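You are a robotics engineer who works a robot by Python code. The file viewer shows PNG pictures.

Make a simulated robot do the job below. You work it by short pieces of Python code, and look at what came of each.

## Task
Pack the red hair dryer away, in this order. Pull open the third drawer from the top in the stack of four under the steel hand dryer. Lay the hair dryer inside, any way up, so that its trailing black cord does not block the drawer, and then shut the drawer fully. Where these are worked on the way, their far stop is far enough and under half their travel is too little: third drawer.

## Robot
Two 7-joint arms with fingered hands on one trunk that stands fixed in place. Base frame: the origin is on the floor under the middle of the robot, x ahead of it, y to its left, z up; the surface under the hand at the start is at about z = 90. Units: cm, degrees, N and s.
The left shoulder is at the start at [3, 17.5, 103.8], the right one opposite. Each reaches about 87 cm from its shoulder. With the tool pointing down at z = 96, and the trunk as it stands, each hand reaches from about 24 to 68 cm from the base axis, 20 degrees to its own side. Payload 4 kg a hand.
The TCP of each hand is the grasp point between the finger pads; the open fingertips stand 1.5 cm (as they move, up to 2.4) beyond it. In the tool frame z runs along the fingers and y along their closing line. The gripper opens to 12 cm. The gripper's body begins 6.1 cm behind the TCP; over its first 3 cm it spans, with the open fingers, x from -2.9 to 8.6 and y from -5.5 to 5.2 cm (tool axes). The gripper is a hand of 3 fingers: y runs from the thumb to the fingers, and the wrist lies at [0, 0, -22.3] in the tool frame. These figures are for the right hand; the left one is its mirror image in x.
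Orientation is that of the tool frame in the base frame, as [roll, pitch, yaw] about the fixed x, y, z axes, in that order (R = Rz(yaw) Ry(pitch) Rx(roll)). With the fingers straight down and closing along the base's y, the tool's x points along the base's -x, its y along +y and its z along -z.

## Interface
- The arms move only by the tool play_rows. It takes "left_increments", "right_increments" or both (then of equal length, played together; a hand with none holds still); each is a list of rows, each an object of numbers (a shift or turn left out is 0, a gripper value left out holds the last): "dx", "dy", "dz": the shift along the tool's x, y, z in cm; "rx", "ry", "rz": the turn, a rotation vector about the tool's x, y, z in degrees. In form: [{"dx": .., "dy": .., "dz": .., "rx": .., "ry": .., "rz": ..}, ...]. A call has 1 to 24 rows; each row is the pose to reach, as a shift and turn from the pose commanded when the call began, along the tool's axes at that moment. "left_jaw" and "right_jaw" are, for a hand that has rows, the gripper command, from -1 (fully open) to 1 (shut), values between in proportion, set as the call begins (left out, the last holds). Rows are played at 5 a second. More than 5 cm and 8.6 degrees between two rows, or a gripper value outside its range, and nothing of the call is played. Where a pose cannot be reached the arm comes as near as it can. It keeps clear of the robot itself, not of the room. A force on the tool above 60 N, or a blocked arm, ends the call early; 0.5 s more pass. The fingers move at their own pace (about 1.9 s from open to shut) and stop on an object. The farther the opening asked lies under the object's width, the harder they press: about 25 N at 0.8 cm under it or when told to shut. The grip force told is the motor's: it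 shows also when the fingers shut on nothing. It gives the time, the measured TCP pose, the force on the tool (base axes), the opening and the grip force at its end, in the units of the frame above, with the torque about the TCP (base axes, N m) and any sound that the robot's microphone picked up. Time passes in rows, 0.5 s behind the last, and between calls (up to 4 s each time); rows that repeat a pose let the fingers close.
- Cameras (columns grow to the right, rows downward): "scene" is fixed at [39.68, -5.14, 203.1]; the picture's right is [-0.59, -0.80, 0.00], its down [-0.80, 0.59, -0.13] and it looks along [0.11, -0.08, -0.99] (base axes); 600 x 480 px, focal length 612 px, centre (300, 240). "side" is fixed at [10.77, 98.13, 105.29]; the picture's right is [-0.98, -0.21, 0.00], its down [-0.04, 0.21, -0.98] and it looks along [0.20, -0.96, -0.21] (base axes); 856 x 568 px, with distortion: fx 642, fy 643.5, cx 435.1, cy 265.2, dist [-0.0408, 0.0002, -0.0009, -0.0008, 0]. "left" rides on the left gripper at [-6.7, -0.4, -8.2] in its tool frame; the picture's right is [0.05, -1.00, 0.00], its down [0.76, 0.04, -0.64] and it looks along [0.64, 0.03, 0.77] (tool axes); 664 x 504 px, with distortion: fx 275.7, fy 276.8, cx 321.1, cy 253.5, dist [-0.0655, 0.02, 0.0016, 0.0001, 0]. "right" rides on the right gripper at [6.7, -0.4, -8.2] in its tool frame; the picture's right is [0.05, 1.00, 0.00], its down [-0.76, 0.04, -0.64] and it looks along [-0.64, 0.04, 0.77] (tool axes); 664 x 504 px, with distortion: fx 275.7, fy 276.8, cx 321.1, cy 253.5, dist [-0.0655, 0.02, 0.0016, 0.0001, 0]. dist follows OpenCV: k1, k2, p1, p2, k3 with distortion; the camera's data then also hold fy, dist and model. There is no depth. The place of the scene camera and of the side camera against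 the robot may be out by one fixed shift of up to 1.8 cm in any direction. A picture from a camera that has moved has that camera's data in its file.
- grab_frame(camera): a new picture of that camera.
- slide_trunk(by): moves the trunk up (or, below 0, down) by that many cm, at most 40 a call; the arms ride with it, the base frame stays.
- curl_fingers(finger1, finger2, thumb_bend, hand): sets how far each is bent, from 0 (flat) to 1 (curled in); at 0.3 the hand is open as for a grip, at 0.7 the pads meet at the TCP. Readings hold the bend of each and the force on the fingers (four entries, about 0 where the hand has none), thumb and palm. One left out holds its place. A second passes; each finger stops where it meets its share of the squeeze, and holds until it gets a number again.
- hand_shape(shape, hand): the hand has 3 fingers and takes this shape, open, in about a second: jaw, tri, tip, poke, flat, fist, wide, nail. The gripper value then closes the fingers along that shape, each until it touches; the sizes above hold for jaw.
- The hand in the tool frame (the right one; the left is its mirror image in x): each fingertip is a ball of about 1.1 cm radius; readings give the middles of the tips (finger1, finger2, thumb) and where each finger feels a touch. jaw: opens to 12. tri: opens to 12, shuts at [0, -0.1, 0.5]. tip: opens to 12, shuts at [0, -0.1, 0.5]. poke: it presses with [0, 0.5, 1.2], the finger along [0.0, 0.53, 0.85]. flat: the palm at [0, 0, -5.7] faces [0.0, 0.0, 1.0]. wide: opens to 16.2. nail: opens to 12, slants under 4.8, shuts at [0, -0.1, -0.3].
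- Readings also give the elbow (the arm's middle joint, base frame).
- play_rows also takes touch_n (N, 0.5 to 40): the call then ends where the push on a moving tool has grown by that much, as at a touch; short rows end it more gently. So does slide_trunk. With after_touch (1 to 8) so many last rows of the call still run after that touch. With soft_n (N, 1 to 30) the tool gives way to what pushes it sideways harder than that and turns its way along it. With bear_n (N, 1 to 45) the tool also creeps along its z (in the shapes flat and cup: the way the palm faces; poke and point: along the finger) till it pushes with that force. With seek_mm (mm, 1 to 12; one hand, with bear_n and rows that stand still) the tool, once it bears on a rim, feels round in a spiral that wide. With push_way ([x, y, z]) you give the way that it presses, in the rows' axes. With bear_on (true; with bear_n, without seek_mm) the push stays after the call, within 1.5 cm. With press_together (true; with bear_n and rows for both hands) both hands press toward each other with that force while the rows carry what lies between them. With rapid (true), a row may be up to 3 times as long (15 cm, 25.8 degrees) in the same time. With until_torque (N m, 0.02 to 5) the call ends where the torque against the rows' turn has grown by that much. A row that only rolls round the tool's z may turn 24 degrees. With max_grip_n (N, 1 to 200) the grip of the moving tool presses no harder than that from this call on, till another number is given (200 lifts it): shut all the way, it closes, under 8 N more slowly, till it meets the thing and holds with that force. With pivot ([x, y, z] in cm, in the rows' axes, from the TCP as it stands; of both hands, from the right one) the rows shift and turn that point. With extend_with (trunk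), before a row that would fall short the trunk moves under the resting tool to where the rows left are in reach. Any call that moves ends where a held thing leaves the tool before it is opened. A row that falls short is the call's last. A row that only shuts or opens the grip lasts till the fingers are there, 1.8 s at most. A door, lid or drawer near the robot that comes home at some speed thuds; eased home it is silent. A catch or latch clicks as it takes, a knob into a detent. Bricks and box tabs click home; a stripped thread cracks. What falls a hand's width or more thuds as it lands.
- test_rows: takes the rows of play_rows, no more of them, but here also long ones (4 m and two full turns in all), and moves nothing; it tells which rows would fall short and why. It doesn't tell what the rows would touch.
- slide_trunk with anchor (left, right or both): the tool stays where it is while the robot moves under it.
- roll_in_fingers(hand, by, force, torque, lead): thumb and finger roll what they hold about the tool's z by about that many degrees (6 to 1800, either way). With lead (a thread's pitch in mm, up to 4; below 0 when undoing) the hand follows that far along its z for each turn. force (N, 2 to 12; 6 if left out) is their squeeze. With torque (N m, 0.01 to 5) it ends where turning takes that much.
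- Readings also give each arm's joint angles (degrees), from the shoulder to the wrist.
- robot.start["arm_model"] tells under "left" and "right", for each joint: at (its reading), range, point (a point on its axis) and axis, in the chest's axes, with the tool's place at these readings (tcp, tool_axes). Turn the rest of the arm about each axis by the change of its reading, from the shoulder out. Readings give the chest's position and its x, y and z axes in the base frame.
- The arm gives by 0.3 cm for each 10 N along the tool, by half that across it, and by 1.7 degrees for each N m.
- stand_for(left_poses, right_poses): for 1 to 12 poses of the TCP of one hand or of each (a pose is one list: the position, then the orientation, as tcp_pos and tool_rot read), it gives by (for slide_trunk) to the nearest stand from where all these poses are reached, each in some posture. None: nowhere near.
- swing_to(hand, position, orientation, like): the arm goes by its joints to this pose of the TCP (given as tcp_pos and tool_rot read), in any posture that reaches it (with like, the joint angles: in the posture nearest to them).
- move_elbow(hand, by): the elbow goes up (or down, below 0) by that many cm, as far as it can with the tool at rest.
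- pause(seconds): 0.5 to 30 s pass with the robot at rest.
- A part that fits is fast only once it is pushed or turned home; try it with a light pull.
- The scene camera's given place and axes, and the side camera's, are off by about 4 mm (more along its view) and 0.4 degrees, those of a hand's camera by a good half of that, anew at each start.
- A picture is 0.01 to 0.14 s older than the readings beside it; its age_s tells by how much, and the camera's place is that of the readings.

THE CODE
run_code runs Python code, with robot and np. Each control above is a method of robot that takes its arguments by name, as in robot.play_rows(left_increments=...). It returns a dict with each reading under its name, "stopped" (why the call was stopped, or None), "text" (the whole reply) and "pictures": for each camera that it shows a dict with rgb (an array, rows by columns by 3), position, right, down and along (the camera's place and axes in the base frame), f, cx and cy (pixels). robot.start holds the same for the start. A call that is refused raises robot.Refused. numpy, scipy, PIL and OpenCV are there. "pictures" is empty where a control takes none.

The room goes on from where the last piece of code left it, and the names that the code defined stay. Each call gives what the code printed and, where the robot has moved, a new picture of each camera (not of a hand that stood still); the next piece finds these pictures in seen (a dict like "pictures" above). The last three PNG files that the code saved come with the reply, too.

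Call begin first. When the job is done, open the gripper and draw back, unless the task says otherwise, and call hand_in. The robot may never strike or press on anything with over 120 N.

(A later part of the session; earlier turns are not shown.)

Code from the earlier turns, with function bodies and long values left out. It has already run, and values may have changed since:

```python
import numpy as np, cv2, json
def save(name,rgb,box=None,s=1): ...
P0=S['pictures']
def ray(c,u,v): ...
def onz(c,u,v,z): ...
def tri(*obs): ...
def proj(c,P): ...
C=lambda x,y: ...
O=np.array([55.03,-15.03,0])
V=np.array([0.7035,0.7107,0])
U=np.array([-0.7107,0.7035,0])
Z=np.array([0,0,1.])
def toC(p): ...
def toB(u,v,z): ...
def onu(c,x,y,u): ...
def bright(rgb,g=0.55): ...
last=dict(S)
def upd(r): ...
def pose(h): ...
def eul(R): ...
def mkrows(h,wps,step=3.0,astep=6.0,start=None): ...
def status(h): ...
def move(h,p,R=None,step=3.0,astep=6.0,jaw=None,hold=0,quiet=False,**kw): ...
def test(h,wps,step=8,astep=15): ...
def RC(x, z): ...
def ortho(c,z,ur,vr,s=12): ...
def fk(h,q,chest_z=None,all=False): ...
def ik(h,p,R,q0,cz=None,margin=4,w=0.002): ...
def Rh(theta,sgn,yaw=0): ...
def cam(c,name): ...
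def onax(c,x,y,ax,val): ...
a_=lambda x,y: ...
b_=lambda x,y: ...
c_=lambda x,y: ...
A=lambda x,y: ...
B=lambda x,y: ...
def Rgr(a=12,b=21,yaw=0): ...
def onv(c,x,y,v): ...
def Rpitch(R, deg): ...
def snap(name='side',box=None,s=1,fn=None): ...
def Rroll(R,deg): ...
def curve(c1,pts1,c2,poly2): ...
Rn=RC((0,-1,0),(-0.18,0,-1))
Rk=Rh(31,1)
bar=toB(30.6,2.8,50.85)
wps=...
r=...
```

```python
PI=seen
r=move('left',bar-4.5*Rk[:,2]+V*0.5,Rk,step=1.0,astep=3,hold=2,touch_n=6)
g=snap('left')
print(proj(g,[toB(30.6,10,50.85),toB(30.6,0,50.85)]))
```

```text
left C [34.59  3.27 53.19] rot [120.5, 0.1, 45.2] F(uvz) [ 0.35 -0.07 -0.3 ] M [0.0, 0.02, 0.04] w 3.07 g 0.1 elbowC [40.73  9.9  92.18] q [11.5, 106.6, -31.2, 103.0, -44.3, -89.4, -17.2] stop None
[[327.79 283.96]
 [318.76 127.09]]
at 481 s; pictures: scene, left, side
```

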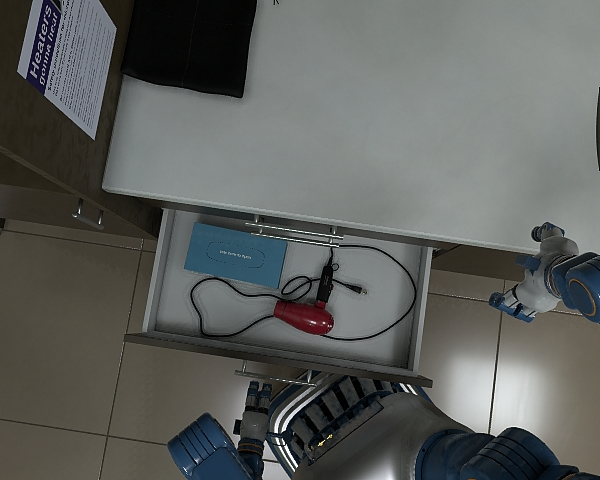

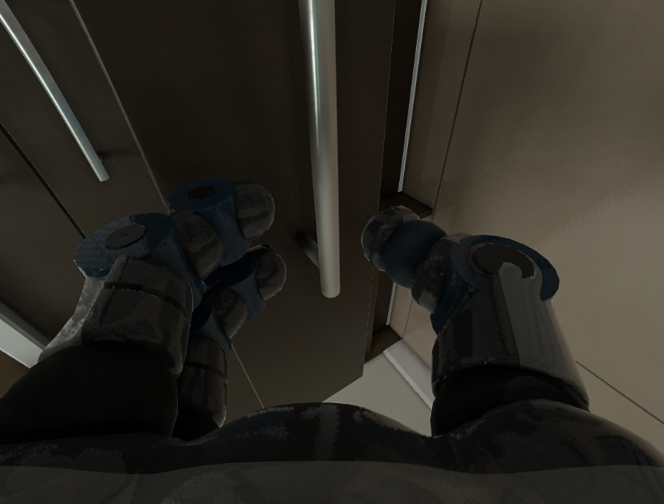

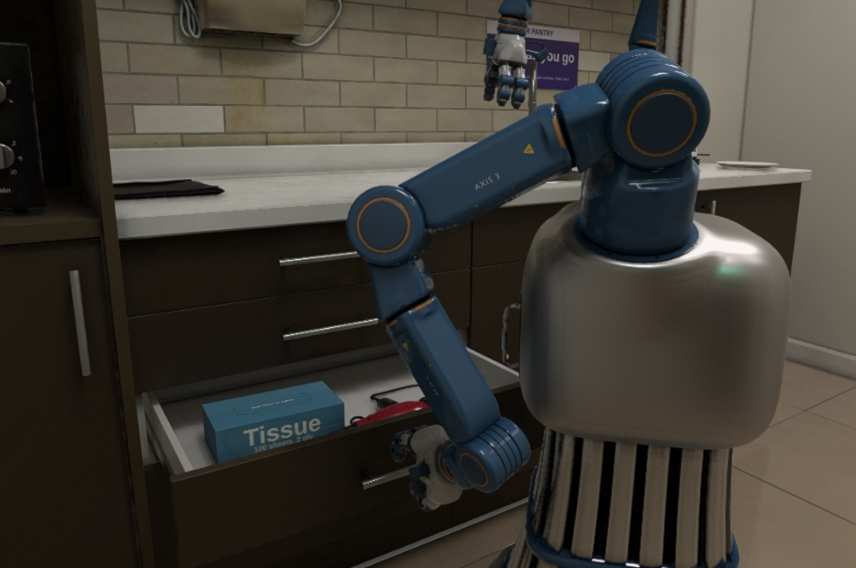

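```python
p,R=pose('left')
r=move('left',p+4.4*R[:,2]-0.2*Z,R,step=0.6,touch_n=4)
r=upd(robot.play_rows(left_increments=[{}]*6,left_jaw=1)); status('left'); print(last['left_finger forces'],last.get('left_touch'))
p,R=pose('left')
r=move('left',p-U*16,R,step=0.7,soft_n=5,touch_n=12)
print(r['text'][-400:])
```

```text
left C [30.59  3.35 50.89] rot [120.5, 0.0, 45.2] F(uvz) [0.21 0.07 0.4 ] M [0.0, 0.0, -0.02] w 3.07 g 0.1 elbowC [40.18  8.57 91.22] q [10.2, 108.8, -27.7, 95.6, -41.9, -83.1, -14.9] stop None
left C [30.52  3.37 50.59] rot [120.5, 0.1, 45.2] F(uvz) [-0.99 -0.43 -8.3 ] M [-0.04, -0.05, 0.02] w 0.55 g 24.7 elbowC [40.25  8.66 90.91] q [10.4, 109.2, -27.7, 94.9, -41.8, -82.9, -14.8] stop None
[3.8, 5.7, 0.1, 0.1, 21.5, 0.0] [[-1.55, 0.12, -0.59], [1.53, 0.35, -0.9], [-0.02, -0.7, -0.63]]
left C [14.6   3.38 50.33] rot [121.8, -0.2, 45.1] F(uvz) [ 0.5  -1.34  0.4 ] M [-0.03, -0.04, -0.03] w 0.52 g 25.1 elbowC [35.54  4.99 92.81] q [-0.4, 109.1, -16.2, 78.0, -34.4, -60.2, -8.8] stop None
ngertips: [[1.56, 5.68, 0.49], [-1.53, 5.68, 0.49], [0.04, -5.91, 0.4]]
right_joint angles: [4.0, -22.8, -14.7, 121.5, -25.4, 65.0, -130.7]
right_elbow: [-6.69, -28.68, 136.33]
left joints allow a turn about the tool's z of: [180.0, -240.0]
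trunk travel left (down, up): [-12.7, 41.3]
chest position: [0.08, -0.08, 106.37]
chest axes: [[1.0, 0.0, -0.0005], [0.0, 1.0, 0.0001], [0.0005, -0.0001, 1.0]]
at 493 s; pictures: scene, left, side
```

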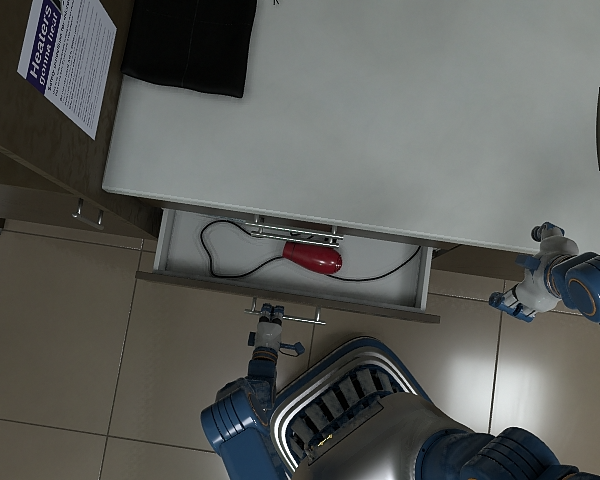

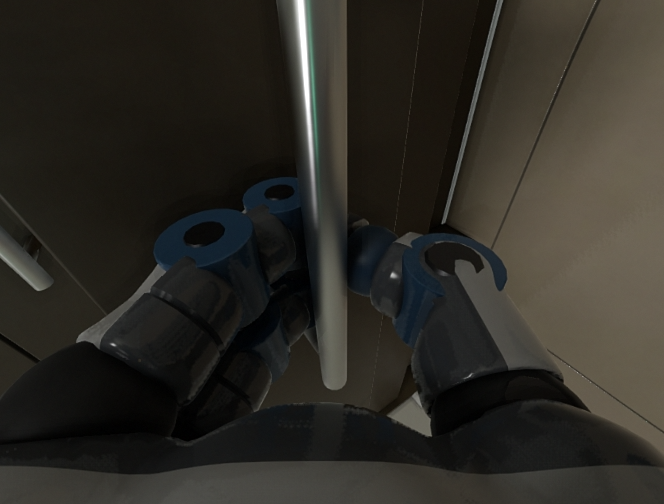

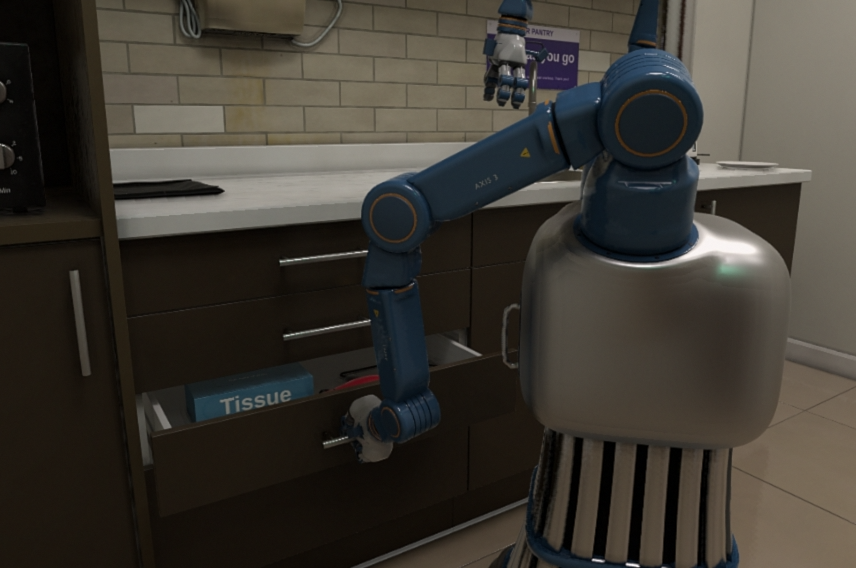

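```python
r=upd(robot.slide_trunk(by=-5,anchor='left')); status('left')
p,R=pose('left')
r=move('left',p-U*12,R,step=0.6,soft_n=5,touch_n=12)
snap('scene',(130,190,450,340),3.5,'a.png')
p,R=pose('left')
r=move('left',p-U*5.2,R,step=0.25,soft_n=5,touch_n=16)
print(r['text'][-500:])
```

```text
left C [14.66  3.37 50.32] rot [121.8, -0.2, 45.1] F(uvz) [ 1.28 -1.12  0.  ] M [-0.01, -0.07, -0.03] w 0.52 g 25.0 elbowC [34.42  6.03 92.87] q [-3.1, 101.2, -15.4, 89.5, -33.0, -62.7, -11.0] stop None
left C [ 4.48  3.32 50.18] rot [121.5, -0.4, 45.2] F(uvz) [-0.64  0.35 -0.5 ] M [-0.07, -0.06, -0.02] w 0.47 g 25.1 elbowC [32.71  3.   91.42] q [-7.5, 105.6, -10.6, 69.9, -32.2, -46.8, -4.9] stop stopped in row 19 (left hand): the held thing left the tool; the commanded pose is now the measured one
left C [ 4.01  3.39 50.14] rot [121.6, -0.3, 45.2] F(uvz) [-0.92 -0.08 -1.3 ] M [-0.02, 0.01, 0.01] w 0.42 g 24.8 elbowC [32.56  2.8  91.11] q [-7.7, 106.0, -10.4, 68.5, -32.3, -45.7, -4.5] stop stopped in row 4 (left hand): the held thing left the tool; the commanded pose is now the measured one
ngertips: [[1.56, 5.68, 0.49], [-1.53, 5.68, 0.49], [0.04, -5.91, 0.4]]
right_joint angles: [4.6, -22.5, -14.7, 122.0, -25.3, 64.1, -131.0]
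right_elbow: [-6.76, -28.6, 131.98]
left joints allow a turn about the tool's z of: [200.0, -250.0]
trunk travel left (down, up): [-8.0, 46.0]
chest position: [0.07, -0.03, 101.7]
chest axes: [[1.0, 0.0, -0.0004], [0.0, 1.0, 0.0001], [0.0004, -0.0001, 1.0]]
stopped in row 4 (left hand): the held thing left the tool; the commanded pose is now the measured one
at 501 s; pictures: scene, right, left, side, a.png
```

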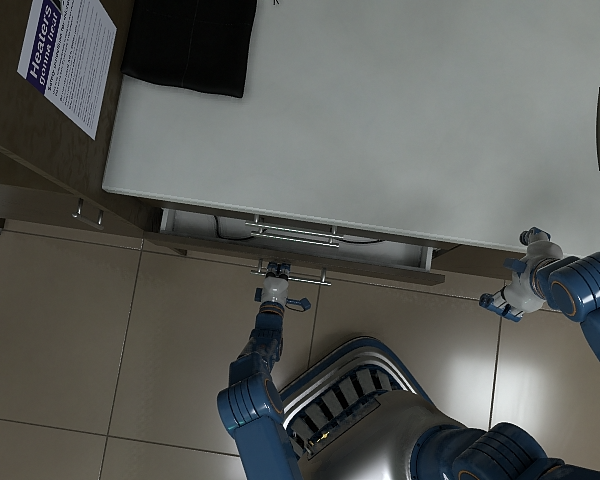

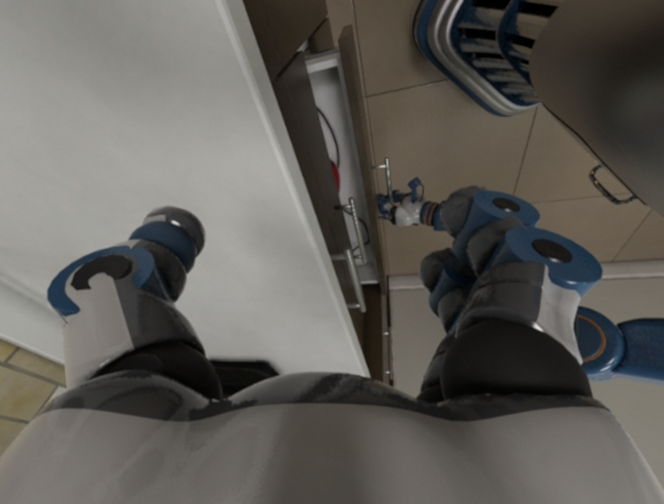

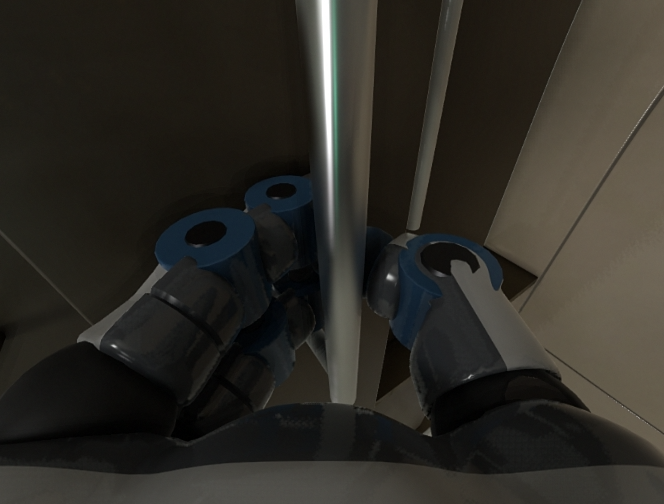

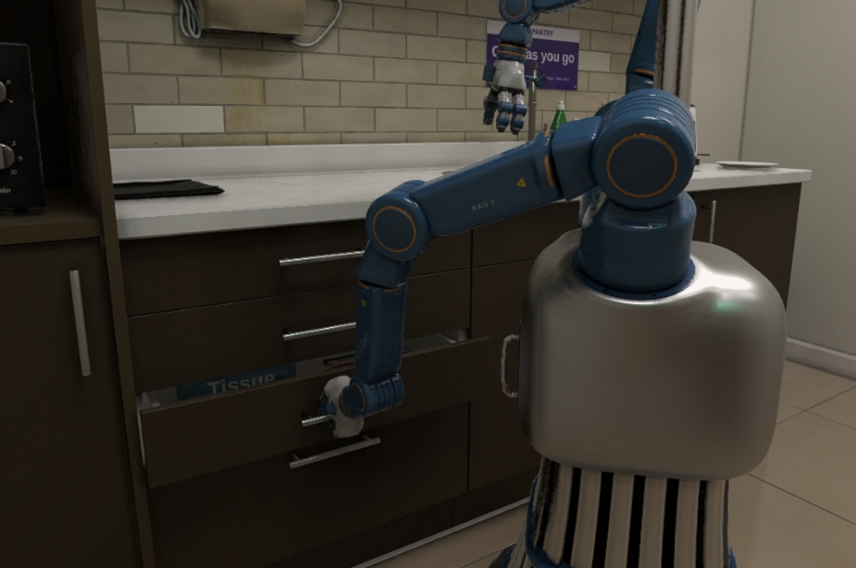

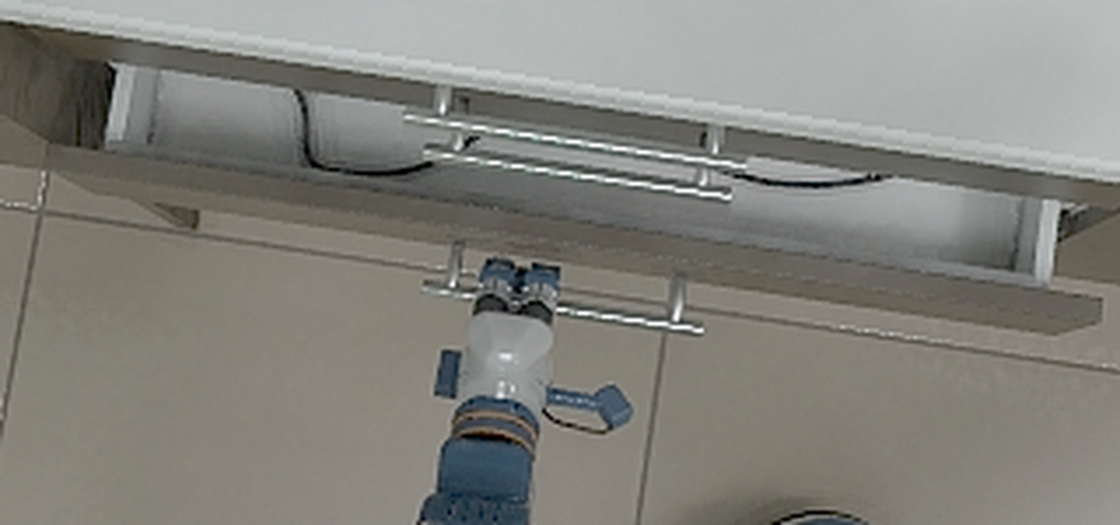

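```python
for i in range(8):
    p,R=pose('left'); u=toC(p)[0]
    if u<-3.0: break
    r=move('left',p-U*min(5.5,u+3.2),R,step=0.25,soft_n=5,touch_n=14)
    snd=[l for l in r['text'].split('\n') if 'sound' in l or 'heard' in l or 'click' in l or 'thud' in l]; print(snd)
    if r['stopped'] and 'force' in r['stopped']: break
print(r['text'][:500])
```

```text
left C [-1.42  3.29 50.25] rot [121.6, -0.3, 45.2] F(uvz) [1.34 0.5  0.2 ] M [-0.02, -0.01, -0.04] w 0.38 g 24.9 elbowC [32.41  0.53 89.1 ] q [-9.2, 111.3, -8.2, 52.6, -35.9, -35.1, 1.7] stop None
[]
left C [-3.21  3.24 50.16] rot [121.5, -0.2, 45.2] F(uvz) [-11.82   1.99  -2.5 ] M [-0.08, -0.04, -0.01] w 0.0 g 25.2 elbowC [32.18 -0.53 87.36] q [-9.6, 113.8, -7.5, 45.9, -38.5, -31.4, 5.0] stop stopped in row 7 (left hand): the held thing left the tool; the commanded pose is now the measured one
[]
clock: 507.9
left_tcp_pos: [59.59, -14.98, 50.16]
left_tool_rot: [121.5, -0.2, 45.2]
left_wrist_force: [9.8, -6.9, -2.5]
left_moment: [-0.08, -0.04, -0.01]
left_width: 0.0
left_grasp_force: 25.2
left_shape: jaw
left_bend: [0.78, 0.78, 0.82]
left_finger forces: [2.6, 2.7, 0.0, 0.0, 9.3, 0.1]
left_fingertips: [[-1.66, -0.13, 0.2], [1.83, -0.08, 0.28], [0.04, -0.73, -0.15]]
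left_touch: [[-1.71, 0.08, -1.66], [1.67, 0.13, -1.69], [-0.01, -0.79, -1.59]]
left_joint angles: [-9.6, 113.8, -7.5, 45.9, -3
at 508 s; pictures: scene, left, side
```

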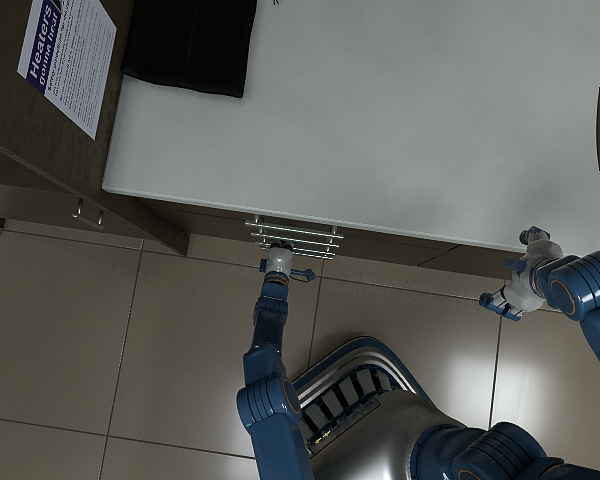

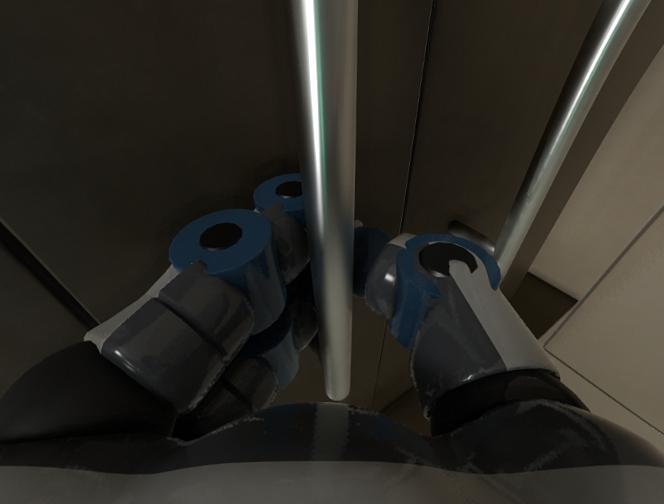

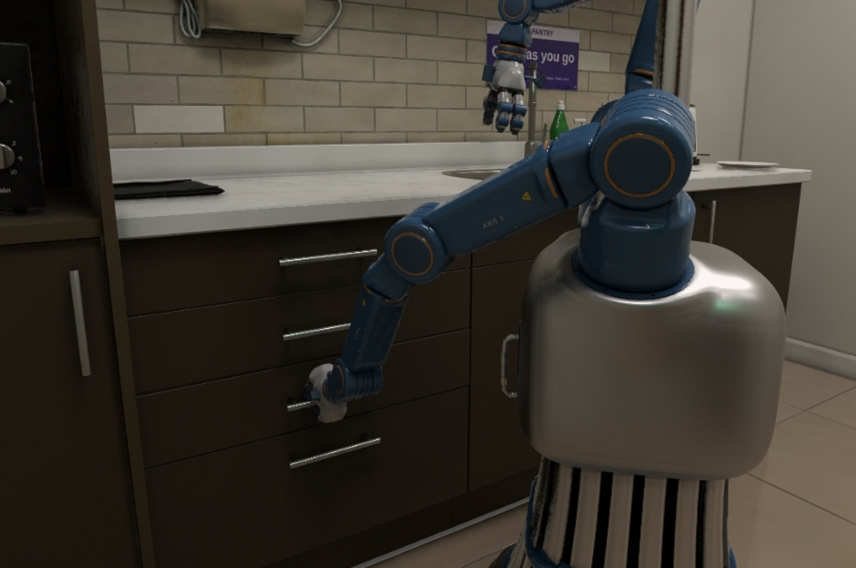

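```python
def back(d,jaw,n=3):
    rows=[dict(dz=-d*(i+1)/n) for i in range(n)]+[dict(dz=-d)]*2
    r=upd(robot.play_rows(left_increments=rows,left_jaw=jaw)); status('left'); print(last['left_finger forces'])
back(0.6,0.86)
back(0.8,0.74)
back(0.6,0.62)
p,R=pose('left')
r=move('left',p-R[:,2]*5,R,step=0.5,touch_n=4)
```

```text
left C [-2.42  3.45 50.48] rot [121.5, -0.3, 45.2] F(uvz) [-3.04  0.62  0.3 ] M [0.01, 0.0, -0.03] w 1.1 g 7.4 elbowC [32.36  0.37 88.57] q [-9.6, 111.8, -7.8, 50.0, -37.1, -33.2, 3.2] stop None
[0.0, 2.4, 0.1, 0.1, 0.0, 0.1]
left C [-1.49  3.32 51.02] rot [121.7, -0.3, 45.2] F(uvz) [ 0.07 -0.07  0.  ] M [-0.01, 0.03, -0.01] w 1.58 g 0.1 elbowC [32.5   0.54 89.83] q [-9.7, 109.6, -8.1, 54.9, -35.0, -35.4, 0.9] stop None
[0.1, 0.0, 0.0, 0.1, 0.0, 0.0]
left C [-0.92  3.38 51.31] rot [121.7, -0.3, 45.2] F(uvz) [ 0.28  0.14 -0.4 ] M [-0.01, 0.02, 0.02] w 2.28 g 0.0 elbowC [31.89  1.08 90.4 ] q [-9.8, 108.2, -8.2, 57.9, -34.0, -36.9, -0.3] stop None
[0.0, 0.0, 0.1, 0.0, 0.0, 0.0]
left C [ 3.34  3.18 53.75] rot [121.7, -0.3, 45.2] F(uvz) [ 1.13 -0.14 -0.6 ] M [0.02, -0.03, 0.0] w 2.29 g 0.1 elbowC [31.36  3.35 95.35] q [-9.8, 99.6, -9.4, 76.3, -30.3, -46.1, -6.2] stop None
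at 514 s; pictures: scene, left, side
```

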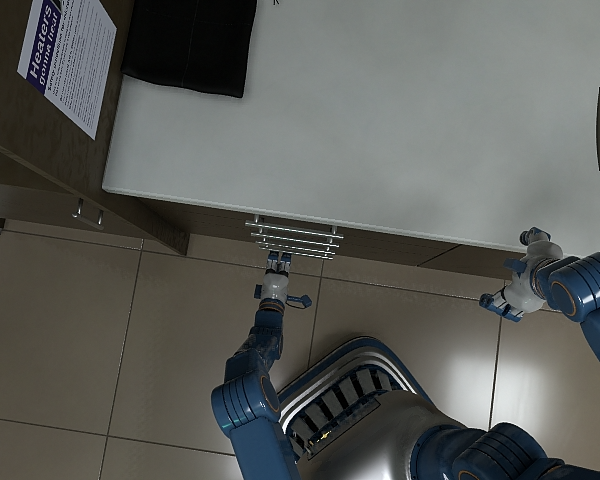

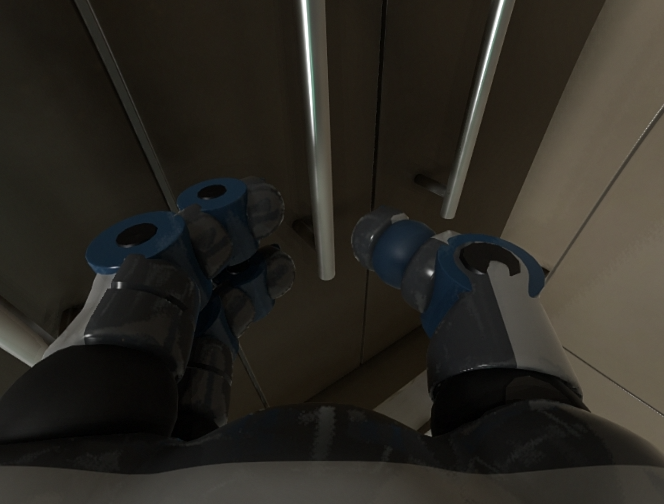

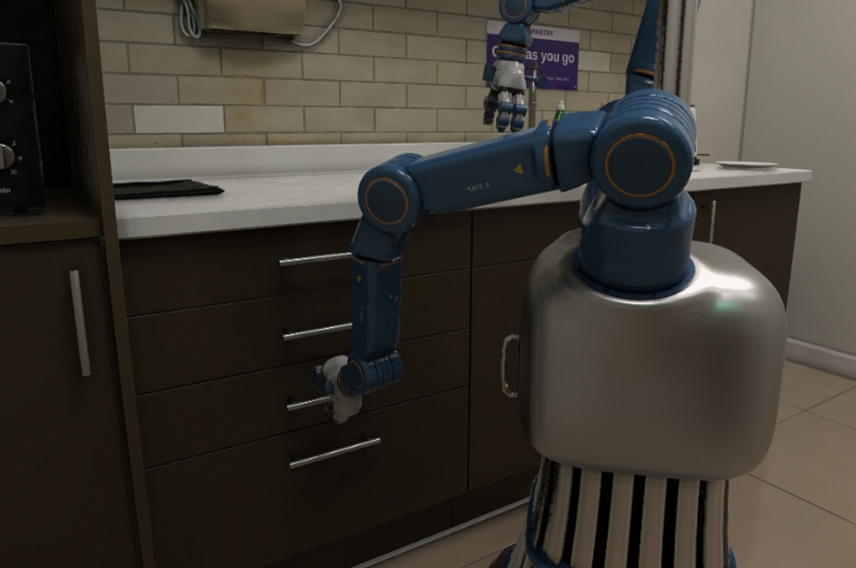

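```python
r=move('left',toB(18,10,70),Rh(45,1),step=2,astep=4)
r=move('left',toB(24,18,104),Rh(65,1),step=2.5,astep=4,jaw=-1)
r=upd(robot.slide_trunk(by=8))
r=upd(robot.play_rows(right_increments=[{}]*4,right_jaw=-1))
r=upd(robot.pause(seconds=3))
gs=snap('side'); gc=snap('scene')
def shift(a,b,box):
    x0,y0,x1,y1=box
    f=lambda im: cv2.resize(cv2.cvtColor(np.ascontiguousarray(im[y0:y1,x0:x1]).astype(np.uint8),cv2.COLOR_RGB2GRAY),None,fx=4,fy=4,interpolation=cv2.INTER_CUBIC).astype(np.float32)
    A_,B_=f(a),f(b); w=cv2.createHanningWindow(A_.shape[::-1],cv2.CV_32F)
    M=np.eye(2,3,dtype=np.float32); cv2.findTransformECC(A_,B_,M,cv2.MOTION_TRANSLATION)
    return M[:,2]/4
for n,box in [('h1',(270,243,385,272)),('h2',(275,312,388,346)),('h3',(278,378,390,418)),('h4',(280,432,392,475))]:
    print(n,shift(P0['side']['rgb'],gs['rgb'],box))
print('pouch',shift(P0['scene']['rgb'],gc['rgb'],(112,20,243,108)))
save('a.png',np.hstack([bright(P0['side']['rgb'])[200:520,110:500],bright(gs['rgb'])[200:520,110:500]]),None,2)
save('b.png',np.vstack([bright(P0['scene']['rgb'])[195:275,220:380],bright(gc['rgb'])[195:275,220:380]]),None,6)
```

```text
left C [17.84 10.1  70.11] rot [134.8, 0.1, 45.3] F(uvz) [0.49 0.07 0.6 ] M [0.01, 0.0, -0.02] w 2.29 g 0.1 elbowC [ 39.36   8.76 116.09] q [-8.9, 60.0, -16.8, 118.7, -42.0, -39.5, -3.4] stop None
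left C [ 23.99  18.   104.02] rot [155.3, 0.1, 45.3] F(uvz) [-0.14  0.14  0.1 ] M [0.02, -0.02, 0.0] w 11.87 g 0.1 elbowC [ 50.62  -5.87 133.24] q [-56.3, 26.8, -67.3, 99.4, -149.9, -54.4, 112.9] stop None
h1 [-0.05  0.01]
h2 [-0.02  0.  ]
h3 [0.15 0.01]
h4 [-0.01  0.  ]
pouch [-0.01 -0.06]
at 527 s; pictures: scene, right, left, side, a.png, b.png
```

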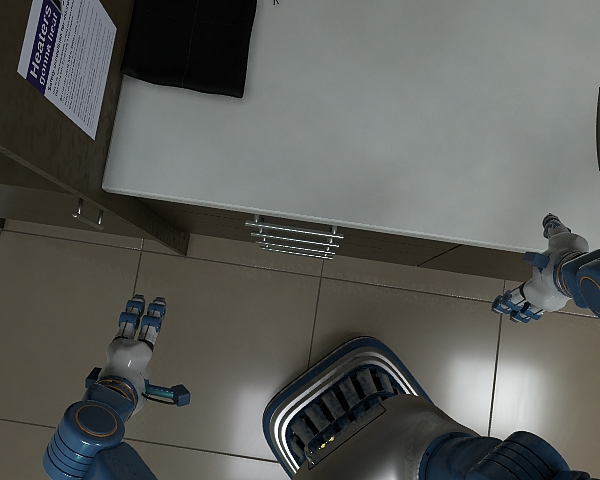

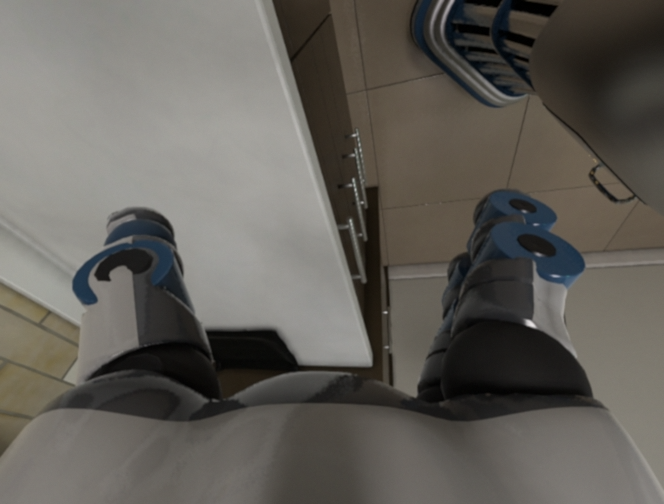

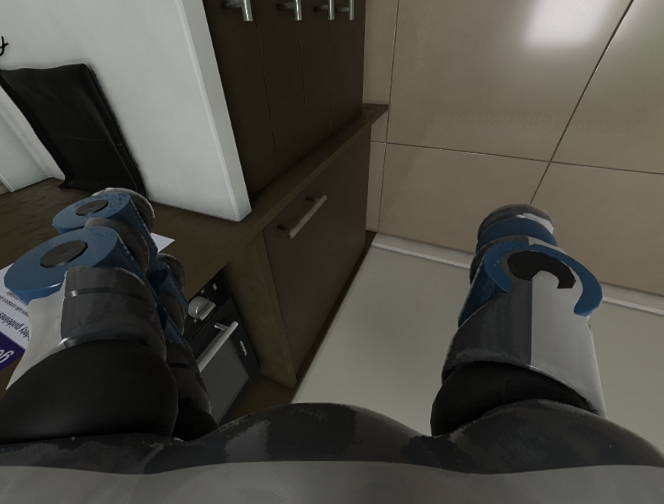

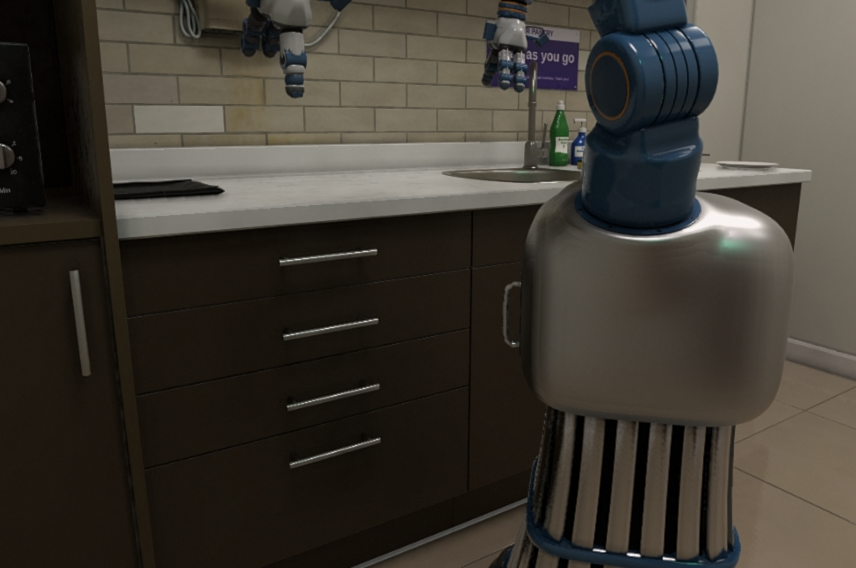

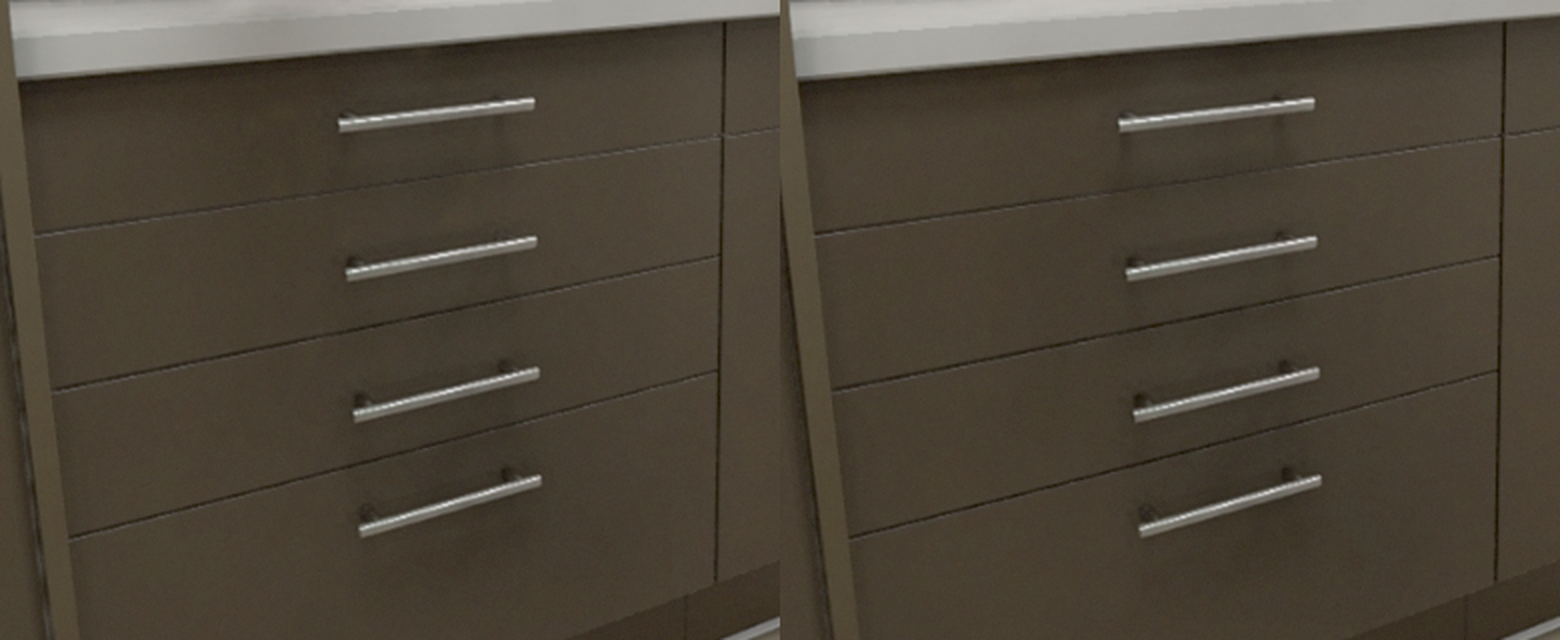

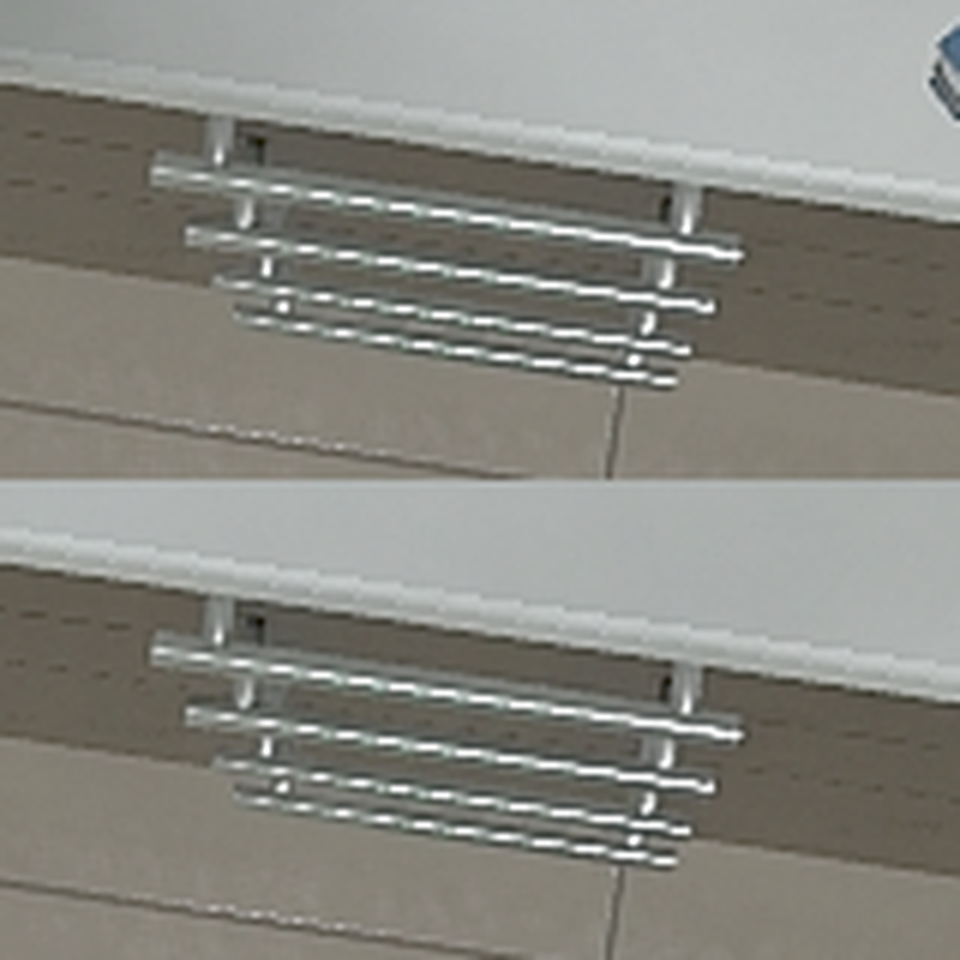

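Request:
hand_in()

```text
Handed in.
```

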